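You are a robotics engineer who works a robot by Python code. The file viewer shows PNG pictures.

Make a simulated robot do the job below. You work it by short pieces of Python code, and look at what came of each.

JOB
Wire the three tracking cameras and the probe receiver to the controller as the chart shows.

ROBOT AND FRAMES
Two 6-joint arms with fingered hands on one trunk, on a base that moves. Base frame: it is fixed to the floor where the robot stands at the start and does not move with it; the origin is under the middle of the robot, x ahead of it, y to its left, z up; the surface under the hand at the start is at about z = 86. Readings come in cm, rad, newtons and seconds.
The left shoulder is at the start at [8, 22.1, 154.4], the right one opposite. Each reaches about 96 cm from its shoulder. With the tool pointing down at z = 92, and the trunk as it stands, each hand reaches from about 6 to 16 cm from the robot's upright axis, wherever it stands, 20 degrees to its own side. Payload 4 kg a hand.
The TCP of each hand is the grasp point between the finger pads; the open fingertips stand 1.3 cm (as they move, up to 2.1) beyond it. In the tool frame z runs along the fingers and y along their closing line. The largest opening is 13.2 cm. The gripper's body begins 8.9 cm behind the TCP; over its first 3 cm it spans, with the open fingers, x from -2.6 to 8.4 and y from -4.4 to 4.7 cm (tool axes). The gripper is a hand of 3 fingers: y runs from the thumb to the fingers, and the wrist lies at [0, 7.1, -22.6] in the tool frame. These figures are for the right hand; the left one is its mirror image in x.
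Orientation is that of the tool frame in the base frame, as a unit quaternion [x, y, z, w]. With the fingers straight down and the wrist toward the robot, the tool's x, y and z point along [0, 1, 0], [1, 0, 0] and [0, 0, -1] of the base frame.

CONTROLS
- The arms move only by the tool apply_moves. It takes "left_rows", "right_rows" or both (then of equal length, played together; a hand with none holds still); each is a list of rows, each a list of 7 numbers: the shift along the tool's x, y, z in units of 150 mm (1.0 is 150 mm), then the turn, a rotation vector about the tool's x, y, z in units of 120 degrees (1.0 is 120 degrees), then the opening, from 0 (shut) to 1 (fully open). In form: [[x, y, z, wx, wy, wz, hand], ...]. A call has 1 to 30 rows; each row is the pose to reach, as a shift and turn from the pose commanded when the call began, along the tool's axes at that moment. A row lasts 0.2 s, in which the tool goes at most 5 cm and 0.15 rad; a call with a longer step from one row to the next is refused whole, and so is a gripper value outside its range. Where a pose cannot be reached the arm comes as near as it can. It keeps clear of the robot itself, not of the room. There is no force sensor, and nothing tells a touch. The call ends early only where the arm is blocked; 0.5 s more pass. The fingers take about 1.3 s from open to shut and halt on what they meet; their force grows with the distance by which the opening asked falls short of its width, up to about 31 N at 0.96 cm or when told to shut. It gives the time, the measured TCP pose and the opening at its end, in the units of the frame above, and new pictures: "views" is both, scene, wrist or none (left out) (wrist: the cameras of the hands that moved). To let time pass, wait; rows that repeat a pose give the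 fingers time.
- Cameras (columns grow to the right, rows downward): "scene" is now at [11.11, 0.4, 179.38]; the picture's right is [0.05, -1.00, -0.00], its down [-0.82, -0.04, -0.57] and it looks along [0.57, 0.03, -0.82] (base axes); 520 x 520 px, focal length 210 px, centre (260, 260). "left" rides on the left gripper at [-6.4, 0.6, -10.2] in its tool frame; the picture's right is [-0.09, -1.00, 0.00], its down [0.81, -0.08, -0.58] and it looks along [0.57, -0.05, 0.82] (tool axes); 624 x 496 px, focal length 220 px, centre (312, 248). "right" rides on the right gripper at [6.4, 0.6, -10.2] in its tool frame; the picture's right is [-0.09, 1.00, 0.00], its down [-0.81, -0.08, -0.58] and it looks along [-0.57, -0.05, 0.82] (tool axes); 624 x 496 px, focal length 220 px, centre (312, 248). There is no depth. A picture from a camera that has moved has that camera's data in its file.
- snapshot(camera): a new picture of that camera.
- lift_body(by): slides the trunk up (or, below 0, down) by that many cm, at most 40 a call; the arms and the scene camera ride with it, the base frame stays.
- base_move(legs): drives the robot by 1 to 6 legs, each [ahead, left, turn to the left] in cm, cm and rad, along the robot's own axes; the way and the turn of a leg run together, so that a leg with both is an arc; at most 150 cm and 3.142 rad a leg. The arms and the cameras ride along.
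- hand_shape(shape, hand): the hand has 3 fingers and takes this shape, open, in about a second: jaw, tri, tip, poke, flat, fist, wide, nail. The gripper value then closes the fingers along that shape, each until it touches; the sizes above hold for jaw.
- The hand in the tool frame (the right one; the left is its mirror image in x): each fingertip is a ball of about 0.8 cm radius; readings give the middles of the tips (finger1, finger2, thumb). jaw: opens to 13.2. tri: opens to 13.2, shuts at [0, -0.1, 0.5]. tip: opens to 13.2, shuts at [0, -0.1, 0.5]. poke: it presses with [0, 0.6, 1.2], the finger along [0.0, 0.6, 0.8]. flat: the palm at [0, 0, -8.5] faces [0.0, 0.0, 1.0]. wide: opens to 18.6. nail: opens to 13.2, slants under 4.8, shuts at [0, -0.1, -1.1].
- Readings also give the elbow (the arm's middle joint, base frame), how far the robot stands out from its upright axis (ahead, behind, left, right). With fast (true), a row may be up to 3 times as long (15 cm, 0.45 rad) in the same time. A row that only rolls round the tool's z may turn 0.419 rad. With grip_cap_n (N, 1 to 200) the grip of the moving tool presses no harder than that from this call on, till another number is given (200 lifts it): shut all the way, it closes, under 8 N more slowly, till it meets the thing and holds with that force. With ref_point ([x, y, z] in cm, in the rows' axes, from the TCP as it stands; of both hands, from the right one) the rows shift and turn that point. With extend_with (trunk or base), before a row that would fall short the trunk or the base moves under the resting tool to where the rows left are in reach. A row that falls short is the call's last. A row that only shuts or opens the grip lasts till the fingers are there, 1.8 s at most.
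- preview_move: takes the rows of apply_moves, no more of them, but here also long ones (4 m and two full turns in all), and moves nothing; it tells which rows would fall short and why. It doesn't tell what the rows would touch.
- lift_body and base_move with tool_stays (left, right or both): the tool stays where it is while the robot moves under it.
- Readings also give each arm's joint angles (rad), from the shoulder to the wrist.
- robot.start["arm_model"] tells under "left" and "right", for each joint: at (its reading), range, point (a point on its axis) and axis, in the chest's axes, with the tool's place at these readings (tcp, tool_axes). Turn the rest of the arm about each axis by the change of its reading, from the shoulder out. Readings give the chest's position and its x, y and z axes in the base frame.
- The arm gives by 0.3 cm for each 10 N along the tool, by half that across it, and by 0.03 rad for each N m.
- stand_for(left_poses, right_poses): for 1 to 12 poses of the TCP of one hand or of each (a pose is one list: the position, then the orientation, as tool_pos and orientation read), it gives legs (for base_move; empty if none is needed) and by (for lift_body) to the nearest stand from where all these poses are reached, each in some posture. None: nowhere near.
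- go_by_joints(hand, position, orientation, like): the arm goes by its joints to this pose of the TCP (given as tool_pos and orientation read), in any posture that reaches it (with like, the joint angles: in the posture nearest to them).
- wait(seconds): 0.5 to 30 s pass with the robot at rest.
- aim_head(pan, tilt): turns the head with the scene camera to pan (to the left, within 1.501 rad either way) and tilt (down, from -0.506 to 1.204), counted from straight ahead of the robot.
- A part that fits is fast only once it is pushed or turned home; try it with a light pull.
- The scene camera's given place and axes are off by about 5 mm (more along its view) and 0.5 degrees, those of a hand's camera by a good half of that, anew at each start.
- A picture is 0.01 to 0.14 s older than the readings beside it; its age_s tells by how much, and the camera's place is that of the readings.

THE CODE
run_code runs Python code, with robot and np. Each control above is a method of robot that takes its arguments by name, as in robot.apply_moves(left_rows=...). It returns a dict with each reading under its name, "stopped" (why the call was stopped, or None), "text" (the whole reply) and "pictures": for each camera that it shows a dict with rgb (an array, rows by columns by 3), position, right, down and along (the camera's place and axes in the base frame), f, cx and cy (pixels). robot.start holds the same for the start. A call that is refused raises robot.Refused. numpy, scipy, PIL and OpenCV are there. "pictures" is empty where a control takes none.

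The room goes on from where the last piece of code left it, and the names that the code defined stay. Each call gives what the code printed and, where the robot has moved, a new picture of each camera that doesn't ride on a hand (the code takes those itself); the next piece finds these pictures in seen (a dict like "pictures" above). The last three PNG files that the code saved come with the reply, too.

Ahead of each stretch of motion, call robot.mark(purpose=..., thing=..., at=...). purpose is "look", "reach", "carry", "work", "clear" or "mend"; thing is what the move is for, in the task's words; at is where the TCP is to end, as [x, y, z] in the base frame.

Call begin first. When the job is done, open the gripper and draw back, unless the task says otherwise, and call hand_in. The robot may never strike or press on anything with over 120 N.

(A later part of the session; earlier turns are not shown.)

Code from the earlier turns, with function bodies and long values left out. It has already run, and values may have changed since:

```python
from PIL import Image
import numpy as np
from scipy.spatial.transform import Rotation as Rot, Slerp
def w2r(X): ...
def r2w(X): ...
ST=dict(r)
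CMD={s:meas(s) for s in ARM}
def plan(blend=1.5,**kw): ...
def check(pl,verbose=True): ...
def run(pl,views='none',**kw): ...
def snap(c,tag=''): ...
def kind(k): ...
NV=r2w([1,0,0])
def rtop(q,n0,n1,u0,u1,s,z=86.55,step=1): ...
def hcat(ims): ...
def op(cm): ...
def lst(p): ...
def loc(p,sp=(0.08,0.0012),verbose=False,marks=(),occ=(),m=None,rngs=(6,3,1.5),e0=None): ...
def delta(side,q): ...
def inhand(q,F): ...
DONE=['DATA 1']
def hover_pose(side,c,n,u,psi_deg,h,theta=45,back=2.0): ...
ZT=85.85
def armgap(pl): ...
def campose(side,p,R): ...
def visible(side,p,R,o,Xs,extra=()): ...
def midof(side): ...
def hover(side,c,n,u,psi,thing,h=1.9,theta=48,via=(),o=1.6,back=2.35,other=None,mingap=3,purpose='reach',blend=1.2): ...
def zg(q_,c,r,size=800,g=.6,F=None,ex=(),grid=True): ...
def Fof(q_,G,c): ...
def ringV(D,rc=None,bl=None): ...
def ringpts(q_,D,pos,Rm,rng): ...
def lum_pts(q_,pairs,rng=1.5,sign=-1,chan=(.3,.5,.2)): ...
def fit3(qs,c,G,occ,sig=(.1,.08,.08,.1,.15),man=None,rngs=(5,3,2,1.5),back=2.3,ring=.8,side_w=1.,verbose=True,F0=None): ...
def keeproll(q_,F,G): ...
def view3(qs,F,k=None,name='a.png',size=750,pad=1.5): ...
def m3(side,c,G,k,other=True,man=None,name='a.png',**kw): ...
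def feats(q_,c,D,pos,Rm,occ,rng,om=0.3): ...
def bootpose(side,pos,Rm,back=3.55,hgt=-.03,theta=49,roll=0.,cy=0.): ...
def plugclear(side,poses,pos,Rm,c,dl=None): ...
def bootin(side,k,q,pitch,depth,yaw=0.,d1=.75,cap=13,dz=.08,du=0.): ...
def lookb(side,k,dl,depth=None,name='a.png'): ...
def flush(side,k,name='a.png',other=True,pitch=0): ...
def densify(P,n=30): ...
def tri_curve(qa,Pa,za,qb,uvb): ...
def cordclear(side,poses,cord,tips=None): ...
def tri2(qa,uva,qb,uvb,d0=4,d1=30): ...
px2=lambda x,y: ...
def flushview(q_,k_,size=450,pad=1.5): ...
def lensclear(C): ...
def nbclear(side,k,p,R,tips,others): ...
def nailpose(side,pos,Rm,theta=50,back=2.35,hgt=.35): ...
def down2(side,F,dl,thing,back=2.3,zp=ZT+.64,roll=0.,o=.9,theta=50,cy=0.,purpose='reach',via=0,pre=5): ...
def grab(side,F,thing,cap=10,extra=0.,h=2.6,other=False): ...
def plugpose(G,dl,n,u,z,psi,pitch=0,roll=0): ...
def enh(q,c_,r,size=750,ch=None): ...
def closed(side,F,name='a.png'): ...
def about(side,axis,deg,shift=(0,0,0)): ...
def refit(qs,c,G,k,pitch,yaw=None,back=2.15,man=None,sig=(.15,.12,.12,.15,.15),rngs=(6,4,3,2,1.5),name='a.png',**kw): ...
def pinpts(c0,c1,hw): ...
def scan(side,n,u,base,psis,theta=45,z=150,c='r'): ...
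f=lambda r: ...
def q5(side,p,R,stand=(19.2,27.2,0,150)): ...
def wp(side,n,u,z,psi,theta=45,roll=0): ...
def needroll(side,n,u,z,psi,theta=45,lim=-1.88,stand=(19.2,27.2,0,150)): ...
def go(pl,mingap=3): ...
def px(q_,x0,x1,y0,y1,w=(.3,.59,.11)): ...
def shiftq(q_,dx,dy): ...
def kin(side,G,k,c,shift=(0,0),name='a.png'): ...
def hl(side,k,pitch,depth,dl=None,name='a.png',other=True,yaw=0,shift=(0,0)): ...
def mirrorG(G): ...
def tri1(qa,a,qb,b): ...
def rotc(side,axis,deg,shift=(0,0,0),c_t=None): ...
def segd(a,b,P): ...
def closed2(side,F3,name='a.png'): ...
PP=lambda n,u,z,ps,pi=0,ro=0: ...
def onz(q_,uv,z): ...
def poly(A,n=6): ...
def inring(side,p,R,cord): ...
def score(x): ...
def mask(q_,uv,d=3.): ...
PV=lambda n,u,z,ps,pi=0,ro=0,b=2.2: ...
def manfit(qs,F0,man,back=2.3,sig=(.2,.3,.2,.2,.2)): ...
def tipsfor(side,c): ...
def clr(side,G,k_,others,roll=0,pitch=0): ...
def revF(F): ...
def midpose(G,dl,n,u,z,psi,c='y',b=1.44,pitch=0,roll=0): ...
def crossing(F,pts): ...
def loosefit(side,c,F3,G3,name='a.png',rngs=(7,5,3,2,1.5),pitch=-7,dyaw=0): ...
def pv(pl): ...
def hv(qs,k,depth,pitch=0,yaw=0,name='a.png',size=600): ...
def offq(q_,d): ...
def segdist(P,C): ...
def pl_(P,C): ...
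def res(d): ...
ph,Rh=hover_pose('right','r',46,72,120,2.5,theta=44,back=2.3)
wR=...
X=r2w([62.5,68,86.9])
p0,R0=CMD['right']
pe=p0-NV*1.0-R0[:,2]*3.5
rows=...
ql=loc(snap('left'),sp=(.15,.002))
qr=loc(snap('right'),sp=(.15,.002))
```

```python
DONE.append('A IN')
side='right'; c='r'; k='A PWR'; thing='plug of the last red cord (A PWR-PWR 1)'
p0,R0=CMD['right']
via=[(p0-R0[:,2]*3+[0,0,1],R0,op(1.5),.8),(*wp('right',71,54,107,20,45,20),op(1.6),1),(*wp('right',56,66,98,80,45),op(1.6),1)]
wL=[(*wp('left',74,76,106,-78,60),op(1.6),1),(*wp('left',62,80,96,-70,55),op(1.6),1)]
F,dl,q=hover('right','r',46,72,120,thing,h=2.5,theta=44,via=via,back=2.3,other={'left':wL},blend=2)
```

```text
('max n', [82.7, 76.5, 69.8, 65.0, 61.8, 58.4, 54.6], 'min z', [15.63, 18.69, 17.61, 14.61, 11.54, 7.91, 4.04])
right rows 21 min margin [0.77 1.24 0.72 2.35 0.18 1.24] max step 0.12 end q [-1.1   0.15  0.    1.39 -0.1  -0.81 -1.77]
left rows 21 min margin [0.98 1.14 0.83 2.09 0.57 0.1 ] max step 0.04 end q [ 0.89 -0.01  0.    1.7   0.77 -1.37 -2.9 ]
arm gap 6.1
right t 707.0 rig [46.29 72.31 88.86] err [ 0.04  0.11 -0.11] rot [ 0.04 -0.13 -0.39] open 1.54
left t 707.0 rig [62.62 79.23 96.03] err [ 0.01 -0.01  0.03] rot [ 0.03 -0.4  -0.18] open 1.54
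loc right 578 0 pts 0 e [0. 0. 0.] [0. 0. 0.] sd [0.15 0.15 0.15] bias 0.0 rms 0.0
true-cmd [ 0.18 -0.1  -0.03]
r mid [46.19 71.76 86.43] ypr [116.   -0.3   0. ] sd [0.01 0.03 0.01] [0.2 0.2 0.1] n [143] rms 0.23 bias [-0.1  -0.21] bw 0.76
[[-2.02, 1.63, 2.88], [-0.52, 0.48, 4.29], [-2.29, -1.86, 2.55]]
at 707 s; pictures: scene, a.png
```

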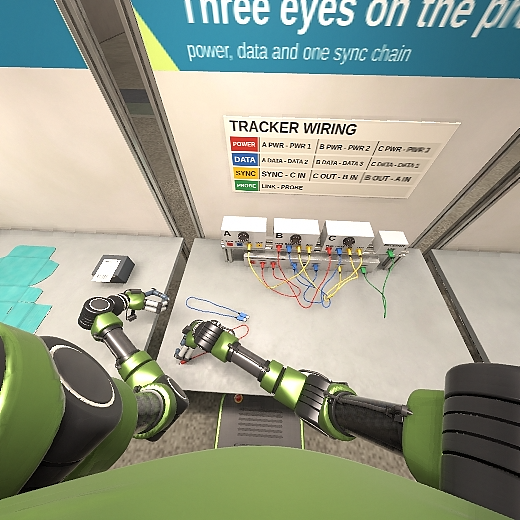

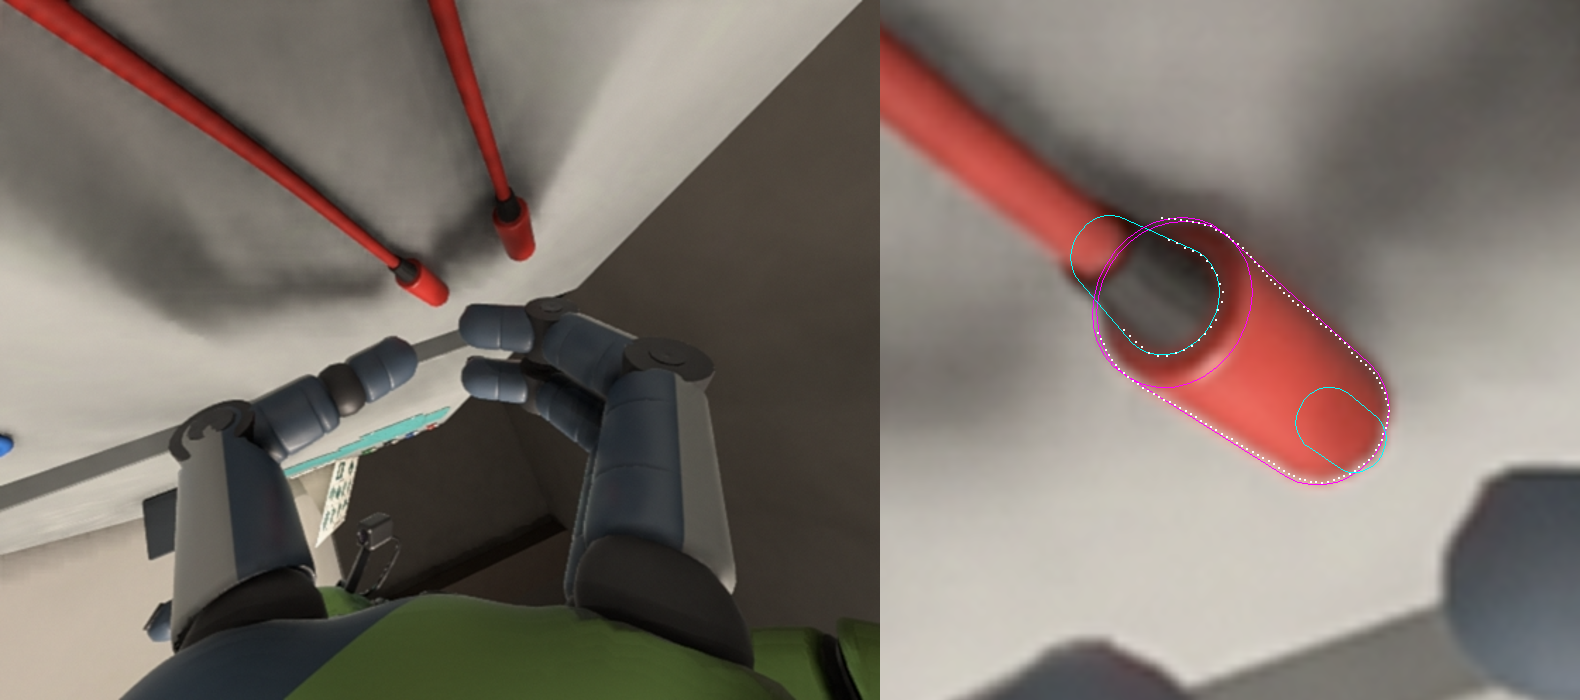

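```python
q1,F1=down2('right',F,dl,thing,back=2.25,zp=ZT+.7,o=1.1,theta=44,pre=-6,roll=-4,cy=.05)
ql=loc(snap('left'),sp=(.15,.002),verbose=True)
hcat([Image.fromarray(ql['rgb']).resize((880,700)),rtop(ql,52,76,50,80,29,z=ZT+.25,step=2)]).save('b.png')
```

```text
right t 708.6 rig [46.42 72.16 86.57] err [0.24 0.08 0.2 ] rot [ 0.12 -0.32 -0.24] open 1.13
r mid [46.37 71.8  86.43] ypr [116.6  -0.3   0. ] sd [0.02 0.05 0.01] [0.3 0.2 0.1] n [91] rms 0.28 bias [-0.1  -0.06] bw 0.74
tips [[1.22, 1.43, -1.13], [-1.08, 1.37, -1.13], [-0.02, -1.27, -1.25]] rel plug [[-2.42, 1.43, 0.52], [-0.9, 0.34, 1.87], [-2.36, -1.58, 0.28]] true-cmd [ 0.52 -0.09  0.18] was [ 0.18 -0.1  -0.03]
loc left 580 4 pts 77 e [ 0.09 -0.01 -0.2 ] [0.02 0.01 0.08] sd [0.102 0.072 0.066] bias 0.07 rms 0.2
at 709 s; pictures: scene, a.png, b.png
```

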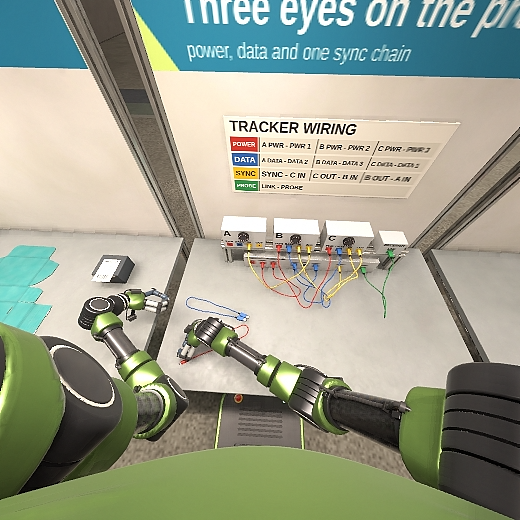

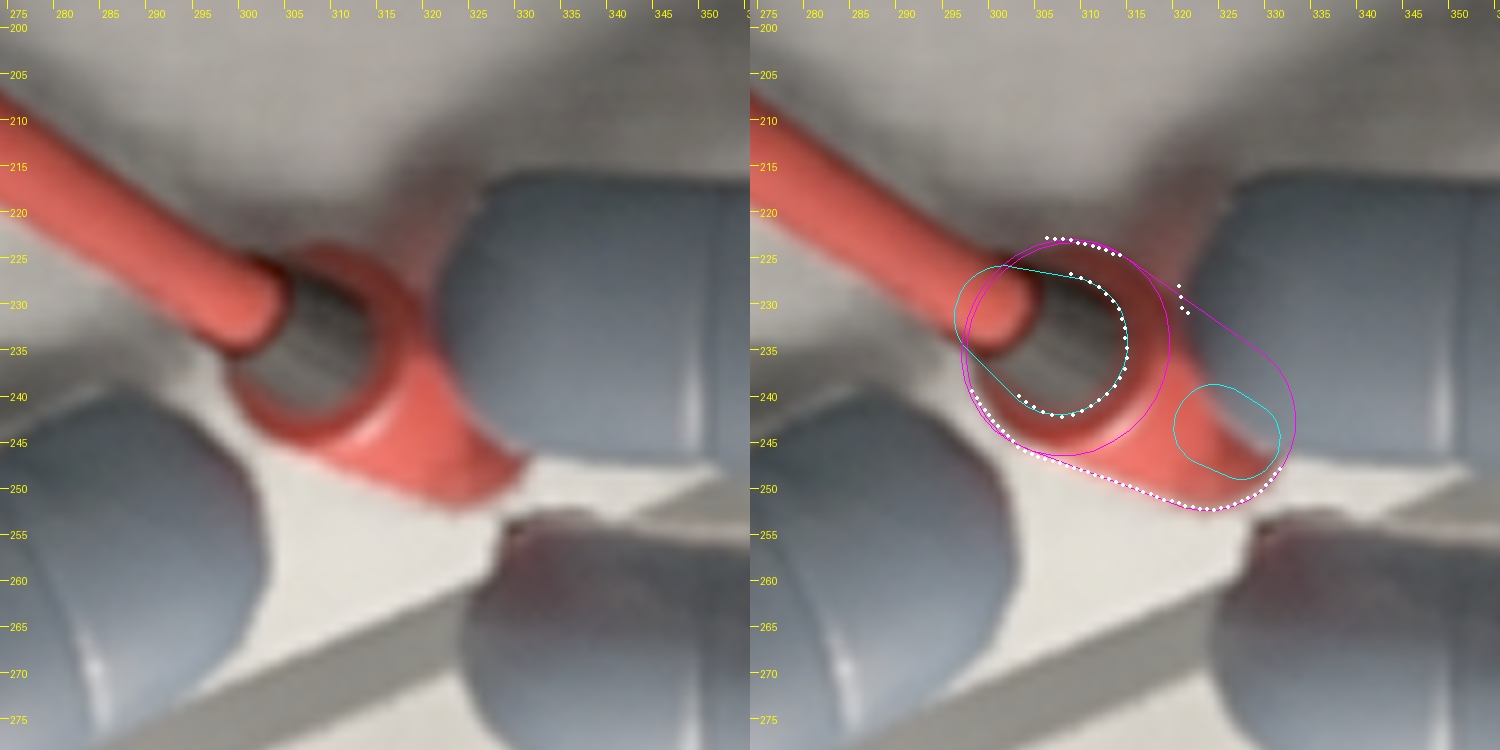

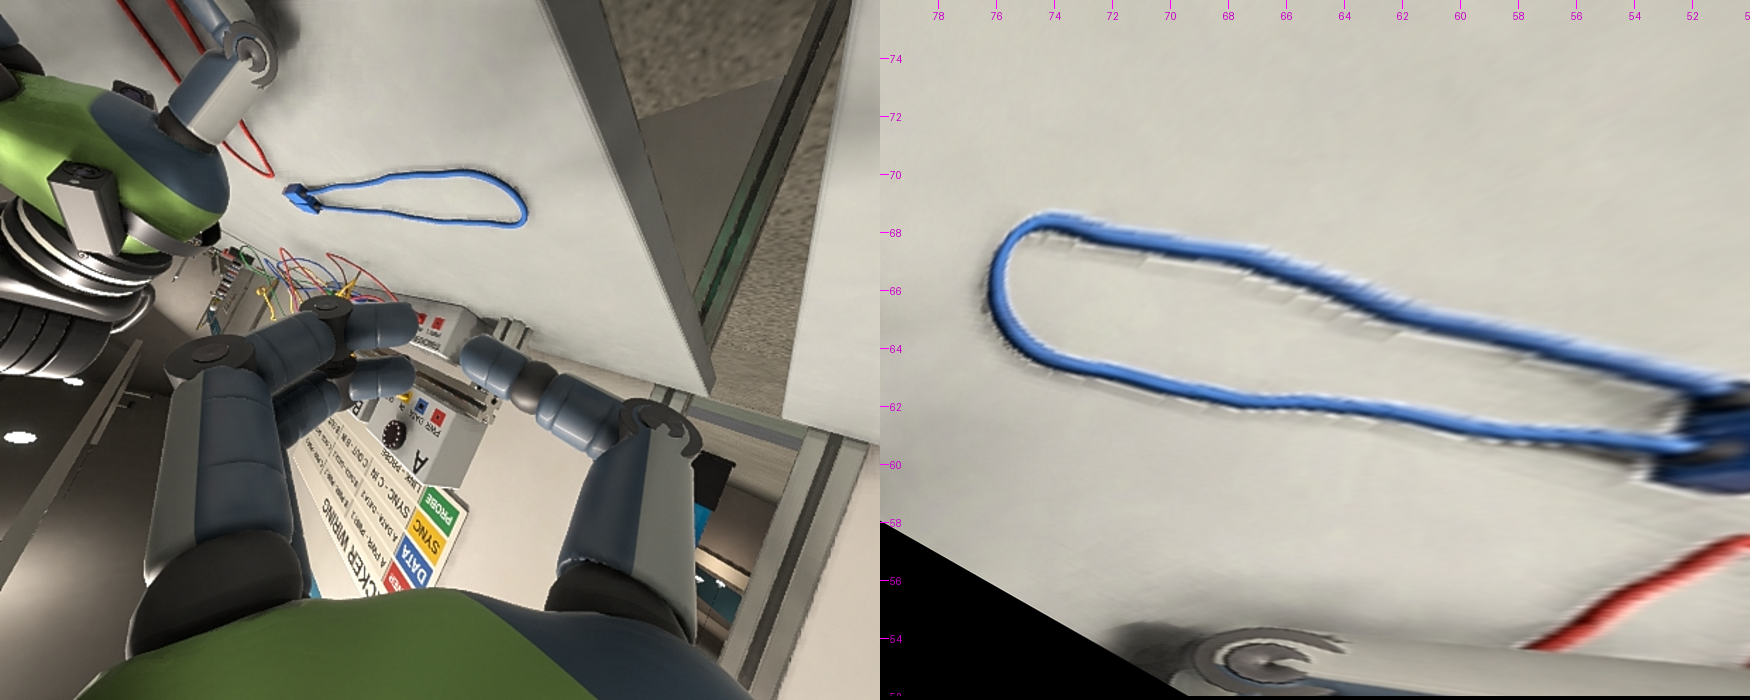

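```python
p0,R0=CMD['right']; p1=p0+F1['R'][:,1]*.05+F1['R'][:,0]*.08+[0,0,-.2]
robot.mark(purpose='reach',thing=thing,at=lst(p1))
run({'right':[(p1,R0,op(1.1)),(p1,R0,0.)]},grip_cap_n=5)
qc,Fc,G=closed('right',F1)
```

```text
right t 709.9 rig [46.41 72.22 86.49] err [0.31 0.09 0.32] rot [ 0.06 -0.08 -0.42] open 0.4
r mid [46.4 71.7 86.4] ypr [116.5  -0.5   0. ] sd [0.02 0.07 0.02] [0.4 0.4 0.1] n [63] rms 0.44 bias [-0.1  -0.02] bw 0.74
closed [[1.14, 1.36, -1.06], [-1.18, 0.57, -1.18], [0.04, -0.93, -1.32]] [[-2.13, 1.32, 0.36], [-0.89, -0.43, 1.56], [-2.15, -1.27, 0.29]] [ 2.17 -0.05 -0.17] yaw,pitch,roll [-5.6  0.7 -3.8] true-cmd [ 0.55 -0.05  0.23]
at 710 s; pictures: scene, a.png
```

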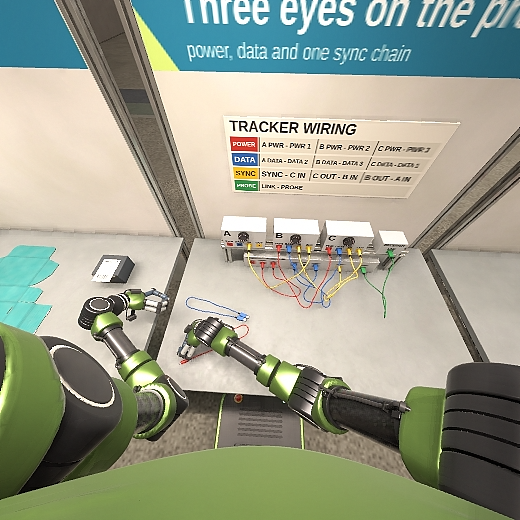

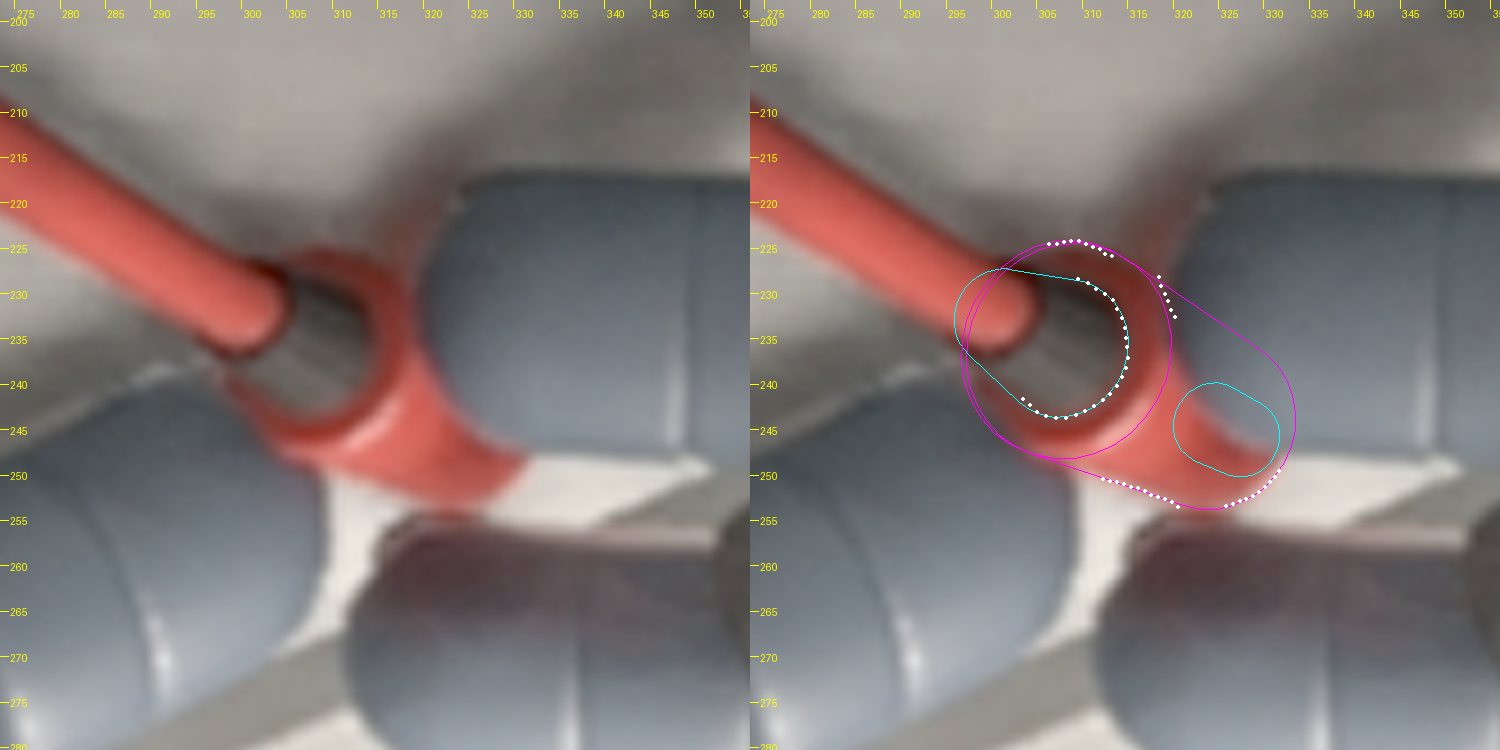

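```python
dl0=(r2w([.1,-.1,0.]),dl[1])
p0,R0=CMD['right']
w=[(p0+[0,0,.9],R0,0.,.3),(*midpose(G,dl0,50,71,ZT+2.6,104,'r',b=2.25),0.,1),(*midpose(G,dl0,59.5,70.5,ZT+2.6,58,'r',b=2.25),0.,1),(*midpose(G,dl0,62.7,70,ZT+2.1,43,'r',b=2.25),0.,.8),(*midpose(G,dl0,62.7,70,ZT+1.35,43,'r',b=2.25),0.,.4)]
pl=plan(blend=1.2,right=w); print(check(pl),armgap(pl),len(pl['right']),pv(pl))
robot.mark(purpose='carry',thing=thing+': onto the blue cord for a deeper grip',at=lst(w[-1][0]))
r=run(pl,grip_cap_n=8)
F3,G3,dl3,qs=m3('right','r',G,None)
hcat([Image.fromarray(q_['rgb']).resize((880,700)) for q_ in qs]).save('b.png')
```

```text
right rows 13 min margin [0.78 1.34 0.94 2.18 0.75 1.14] max step 0.17 end q [-1.09  0.41  0.    0.97 -0.68 -1.25 -0.38]
True 4.8 13 every row is in reach
right t 713.1 rig [63.8  70.32 87.14] err [ 0.18 -0.19 -0.05] rot [-0.16 -0.22 -0.2 ] open 0.15
pivot shift [ 0.09  0.04 -0.16] yaw,pitch [42.5  2.3] tip sd [0.021 0.021 0.014] n [78, 42] rms 0.41
front face from pinch [ 2.25 -0.11 -0.23] yaw,pitch,roll [-6.   3.  -3.8] tips rel [[-2.23, 1.23, 0.35], [-0.91, -0.39, 1.66], [-2.09, -1.23, 0.39]]
true-cmd [ 0.23 -0.16 -0.1 ] tips [[1.2, 1.18, -0.96], [-1.18, 0.57, -1.18], [-0.01, -0.91, -1.2]]
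at 713 s; pictures: scene, a.png, b.png
```

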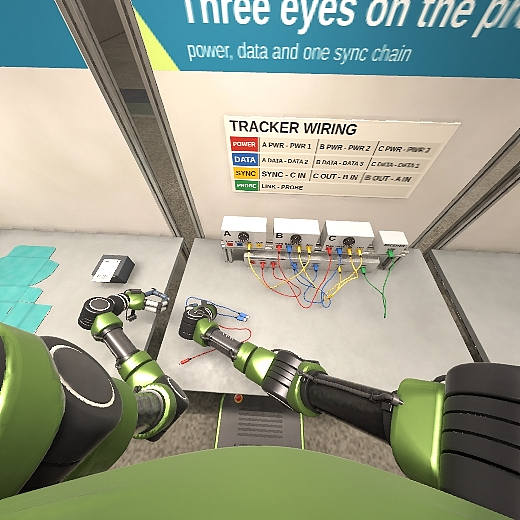

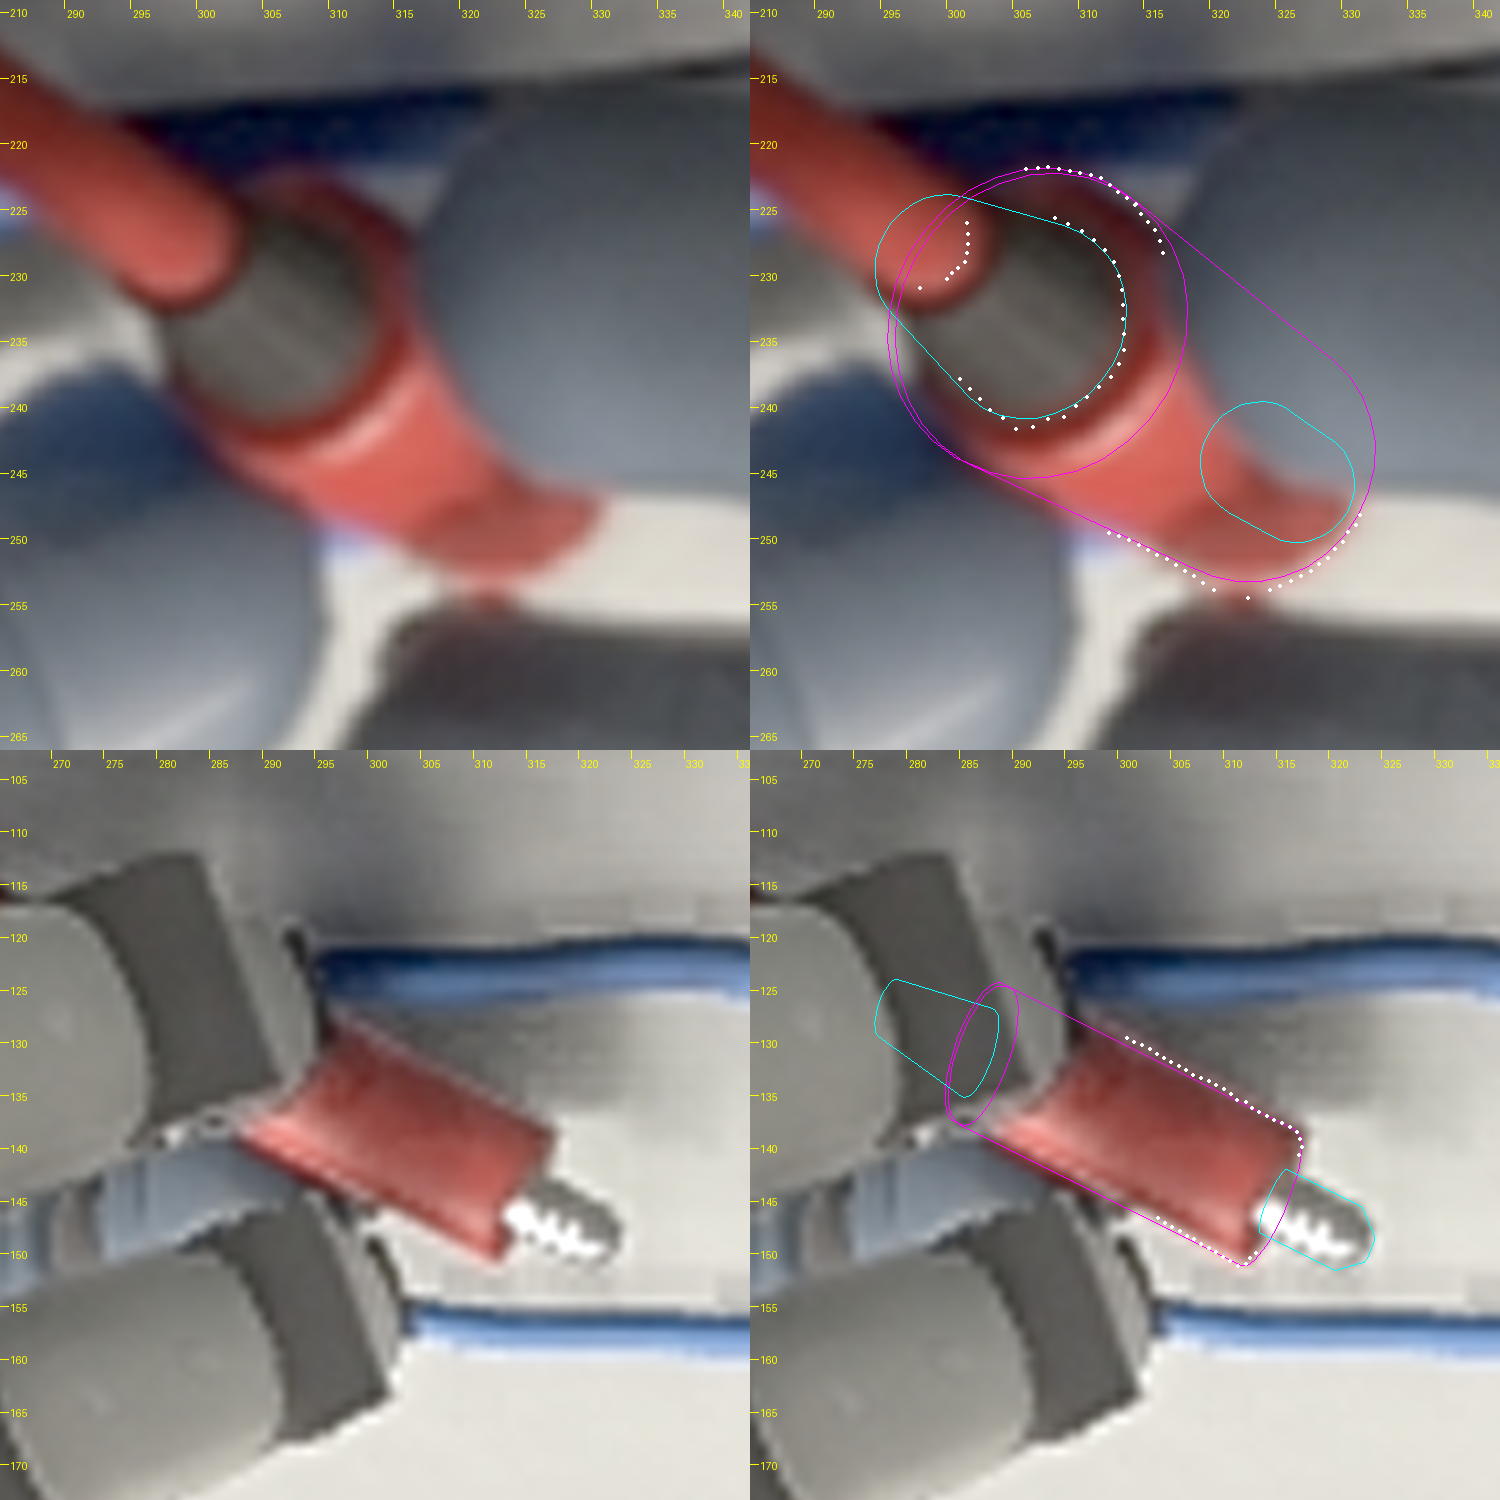

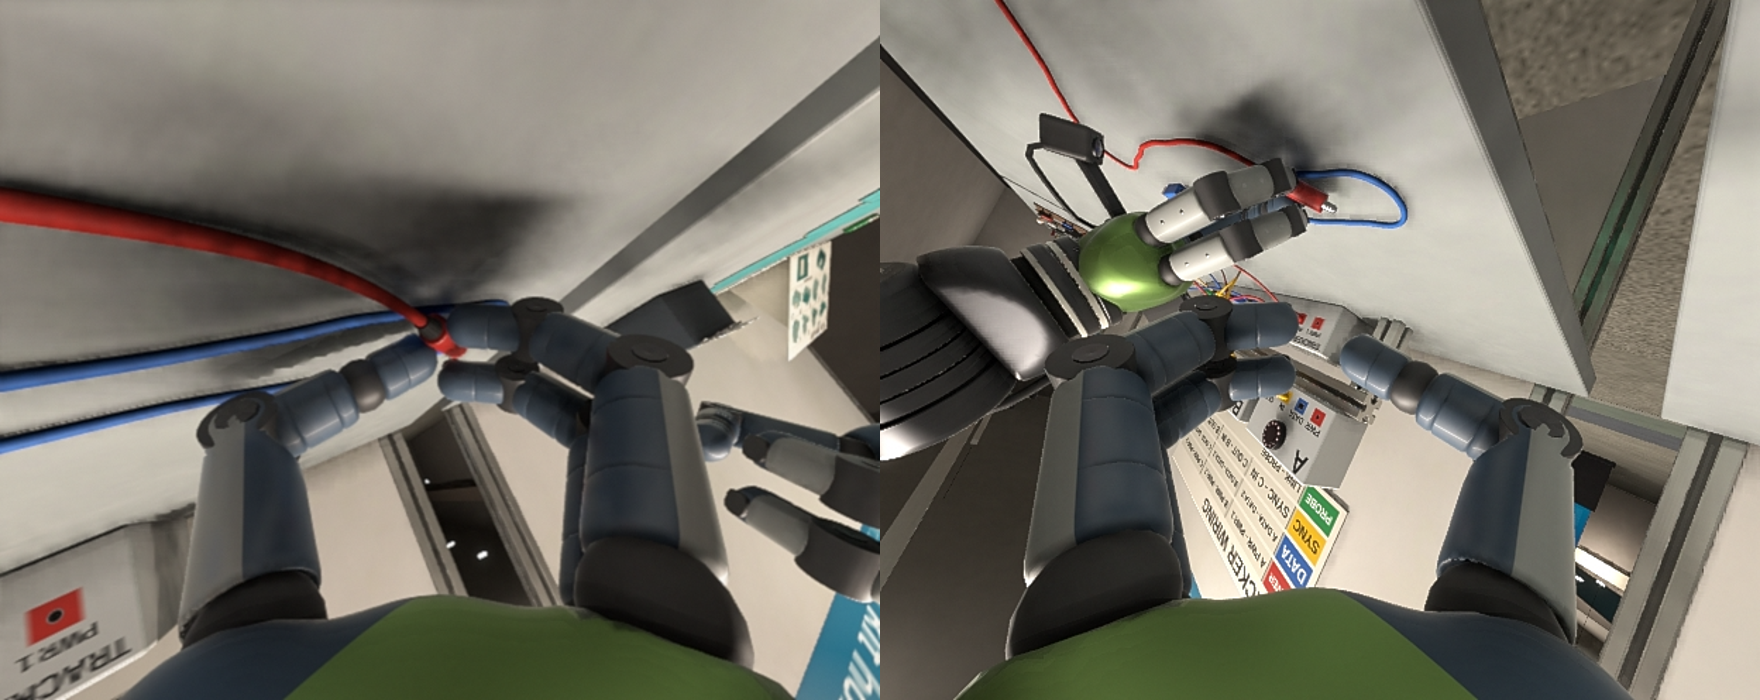

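```python
qr,ql=qs
print('plug pivot',w2r(F3['pos']-F3['R'][:,0]*2.3).round(2),'z-ZT',round((F3['pos']-F3['R'][:,0]*2.3)[2]-ZT,2))
pl_=[onz(ql,uv,ZT+.23) for uv in [(298,123.3),(305,123.3),(315,123),(325,122.3)]]
print(crossing(F3,pl_))
pr_=[onz(qr,uv,ZT+.23) for uv in [(300,220.3),(308,219.2),(317,218.7)]]
print(crossing(F3,pr_))
hcat([zg(qr,np.array([300,228]),60,800),zg(ql,np.array([290,130]),60,800)]).save('a.png')
```

```text
plug pivot [62.89 69.95 86.94] z-ZT 1.09
('back', np.float64(2.76), 'angle', np.float64(34.0), [[-2.12, 0.46], [-1.41, 0.91], [-0.45, 1.56], [0.45, 2.22]])
('back', np.float64(2.68), 'angle', np.float64(33.0), [[-2.73, -0.05], [-2.32, 0.27], [-1.73, 0.61]])
at 713 s; pictures: a.png
```

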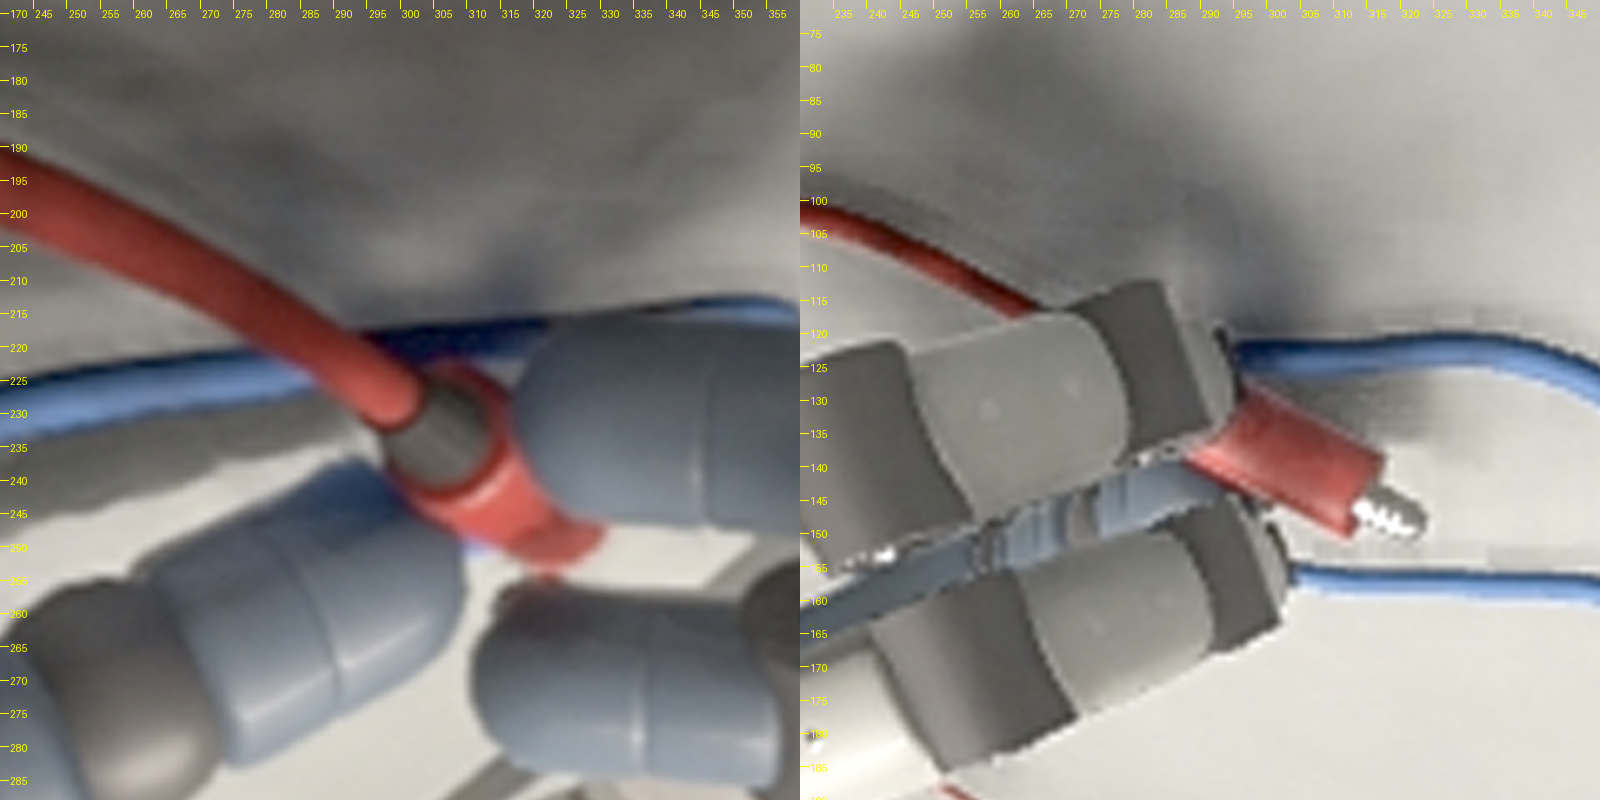

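```python
p0,R0=CMD['right']; ax=F3['R'][:,0].copy(); ax[2]=0
p1=p0-ax*.38+[0,0,.08]; p2=p0-ax*.38+[0,0,-.06]; p3=p2+[0,0,-.33]-ax*.05
robot.mark(purpose='carry',thing=thing+': rest it on the blue cord and take it deeper',at=lst(p3))
run({'right':[(p1,R0,0.),(p2,R0,0.),(p2,R0,op(1.1)),(p3,R0,op(1.1))]})
F3s=dict(F3); F3s['pos']=F3['pos']-ax*.38+[0,0,-.07]
F4,q,q2=loosefit('right','r',F3s,G3,pitch=-7)
```

```text
right t 714.9 rig [63.58 70.2  86.81] err [ 0.29 -0.03  0.01] rot [-0.19 -0.12 -0.18] open 1.05
pivot shift [-0.01  0.2  -0.05] yaw,pitch [60.9 -0.5] tip sd [0.023 0.086 0.04 ] n [100, 42] rms 0.2
[[-1.92, 1.42, 0.3], [-0.81, -0.24, 1.7], [-2.86, -1.55, 0.02]] [[1.24, 1.41, -1.08], [-1.2, 1.24, -1.07], [0.0, -1.42, -1.22]] [62.59 69.9  86.82] true-cmd [ 0.17  0.05 -0.03] front face from pinch [ 2.3   0.58 -0.19] yaw,pitch,roll [12.1 -0.9 -4.2]
at 715 s; pictures: scene, a.png
```

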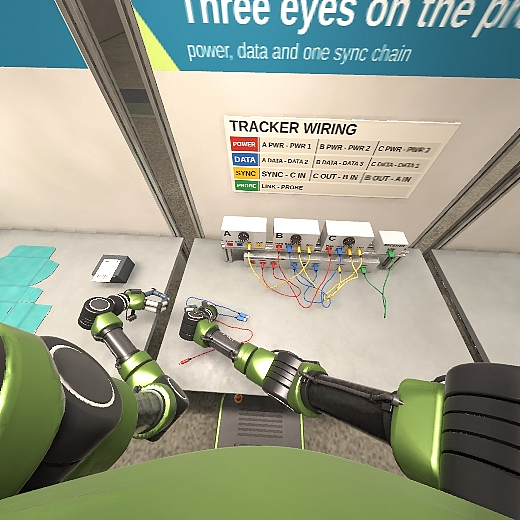

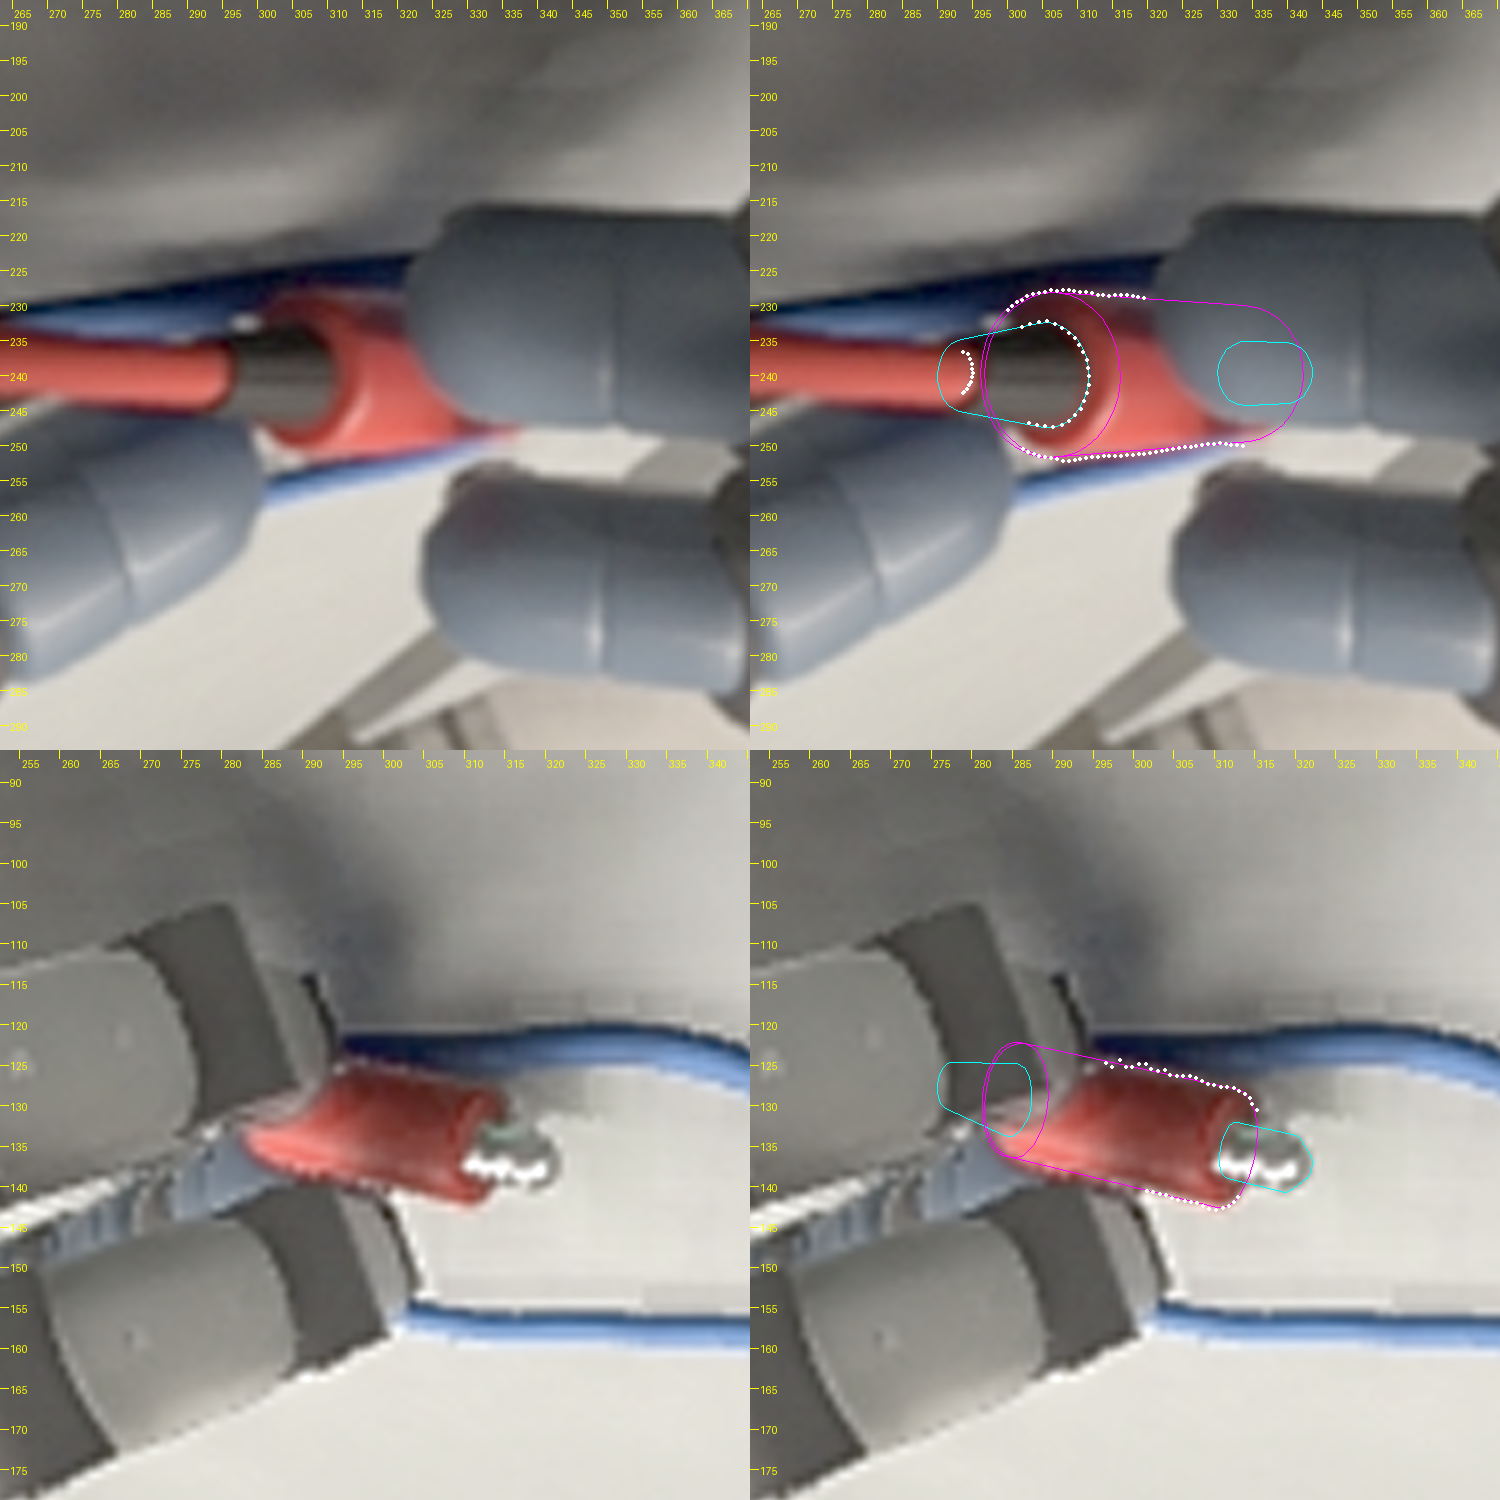

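```python
p0,R0=CMD['right']; dlq=delta('right',q); c0=p0+R0@midof('right')
Rz=Rot.from_euler('z',17,degrees=True).as_matrix()
sh=F4['R'][:,0]*.08+F4['R'][:,1]*.05+[0,0,-.17]
rows=[]
for t in (.34,.67,1):
    Rt=Rot.from_euler('z',17*t,degrees=True).as_matrix(); rows.append((c0+Rt@(p0-c0)+sh*t,Rt@R0,op(1.1)))
run({'right':rows})
F5,q,q2=loosefit('right','r',F4,G3,pitch=-1)
```

```text
right t 716.5 rig [63.23 70.5  86.62] err [ 0.11 -0.04 -0.01] rot [-0.16 -0.55 -0.35] open 1.14
pivot shift [ 0.1  -0.02 -0.13] yaw,pitch [68.6 -0.4] tip sd [0.017 0.036 0.016] n [109, 52] rms 0.54
[[-2.46, 1.47, 0.22], [-1.1, 0.01, 1.64], [-2.92, -1.62, -0.04]] [[1.24, 1.41, -1.08], [-1.2, 1.24, -1.07], [0.0, -1.42, -1.22]] [62.69 69.87 86.69] true-cmd [ 0.19 -0.34 -0.05] front face from pinch [ 2.66  0.24 -0.1 ] yaw,pitch,roll [ 3.  -0.4 -4. ]
at 716 s; pictures: scene, a.png
```

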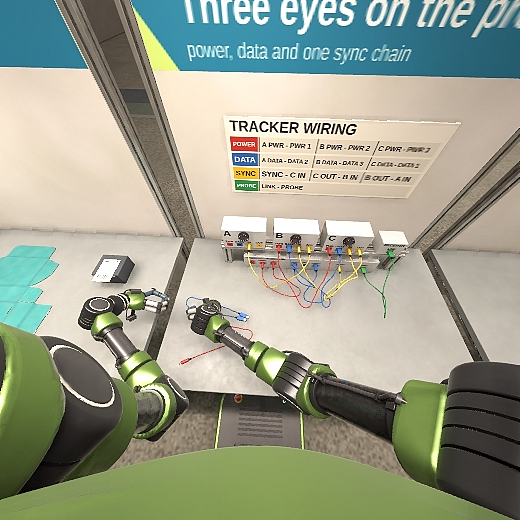

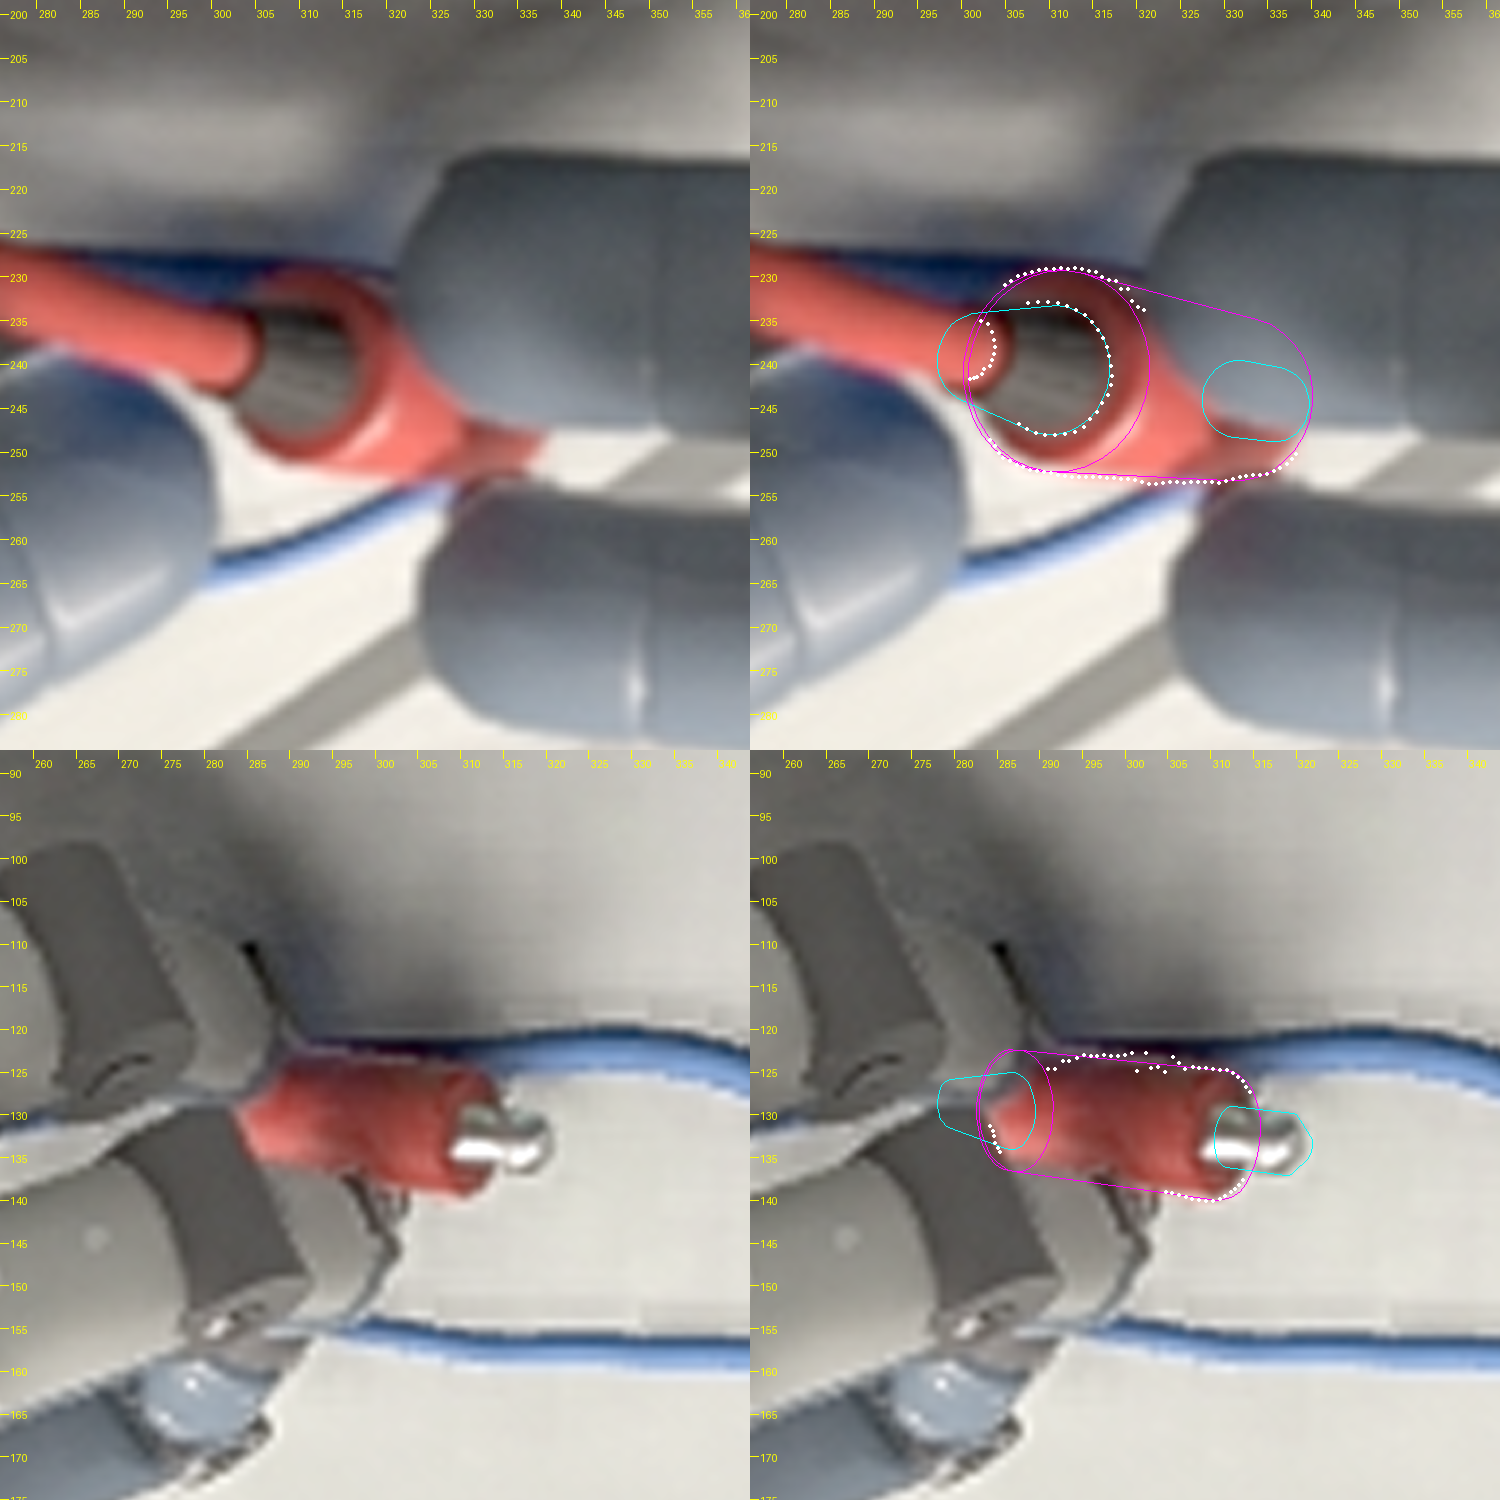

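```python
p0,R0=CMD['right']; c0=p0+R0@midof('right'); Rt=Rot.from_euler('z',4,degrees=True).as_matrix()
p1=c0+Rt@(p0-c0)+F5['R'][:,0]*.3+F5['R'][:,1]*.03+[0,0,-.06]; R1=Rt@R0
run({'right':[(p1,R1,op(1.1)),(p1,R1,op(1.1)),(p1,R1,0.)]},grip_cap_n=6)
q=loc(snap('right'),sp=(.15,.002)); G4_=inhand(q,F5)
F6,G6_,dl6,qs=m3('right','r',G4_,None,back=2.3,sig=(.25,.25,.15,.2,.2),rngs=(7,5,3,2,1.5))
```

```text
right t 718.4 rig [63.25 70.65 86.64] err [ 0.11 -0.23  0.07] rot [-0.28 -0.5  -0.32] open 0.3
pivot shift [-0.22 -0.22 -0.03] yaw,pitch [60.9 -5.7] tip sd [0.015 0.03  0.015] n [84, 34] rms 0.19
front face from pinch [ 1.99 -0.19 -0.19] yaw,pitch,roll [-9.  -4.8 -3.9] tips rel [[-2.1, 1.25, -0.03], [-0.92, -0.33, 1.54], [-1.8, -1.28, 0.03]]
true-cmd [ 0.17 -0.27 -0.11] tips [[1.25, 1.16, -0.96], [-1.18, 0.54, -1.24], [-0.01, -1.0, -1.15]]
at 718 s; pictures: scene, a.png
```

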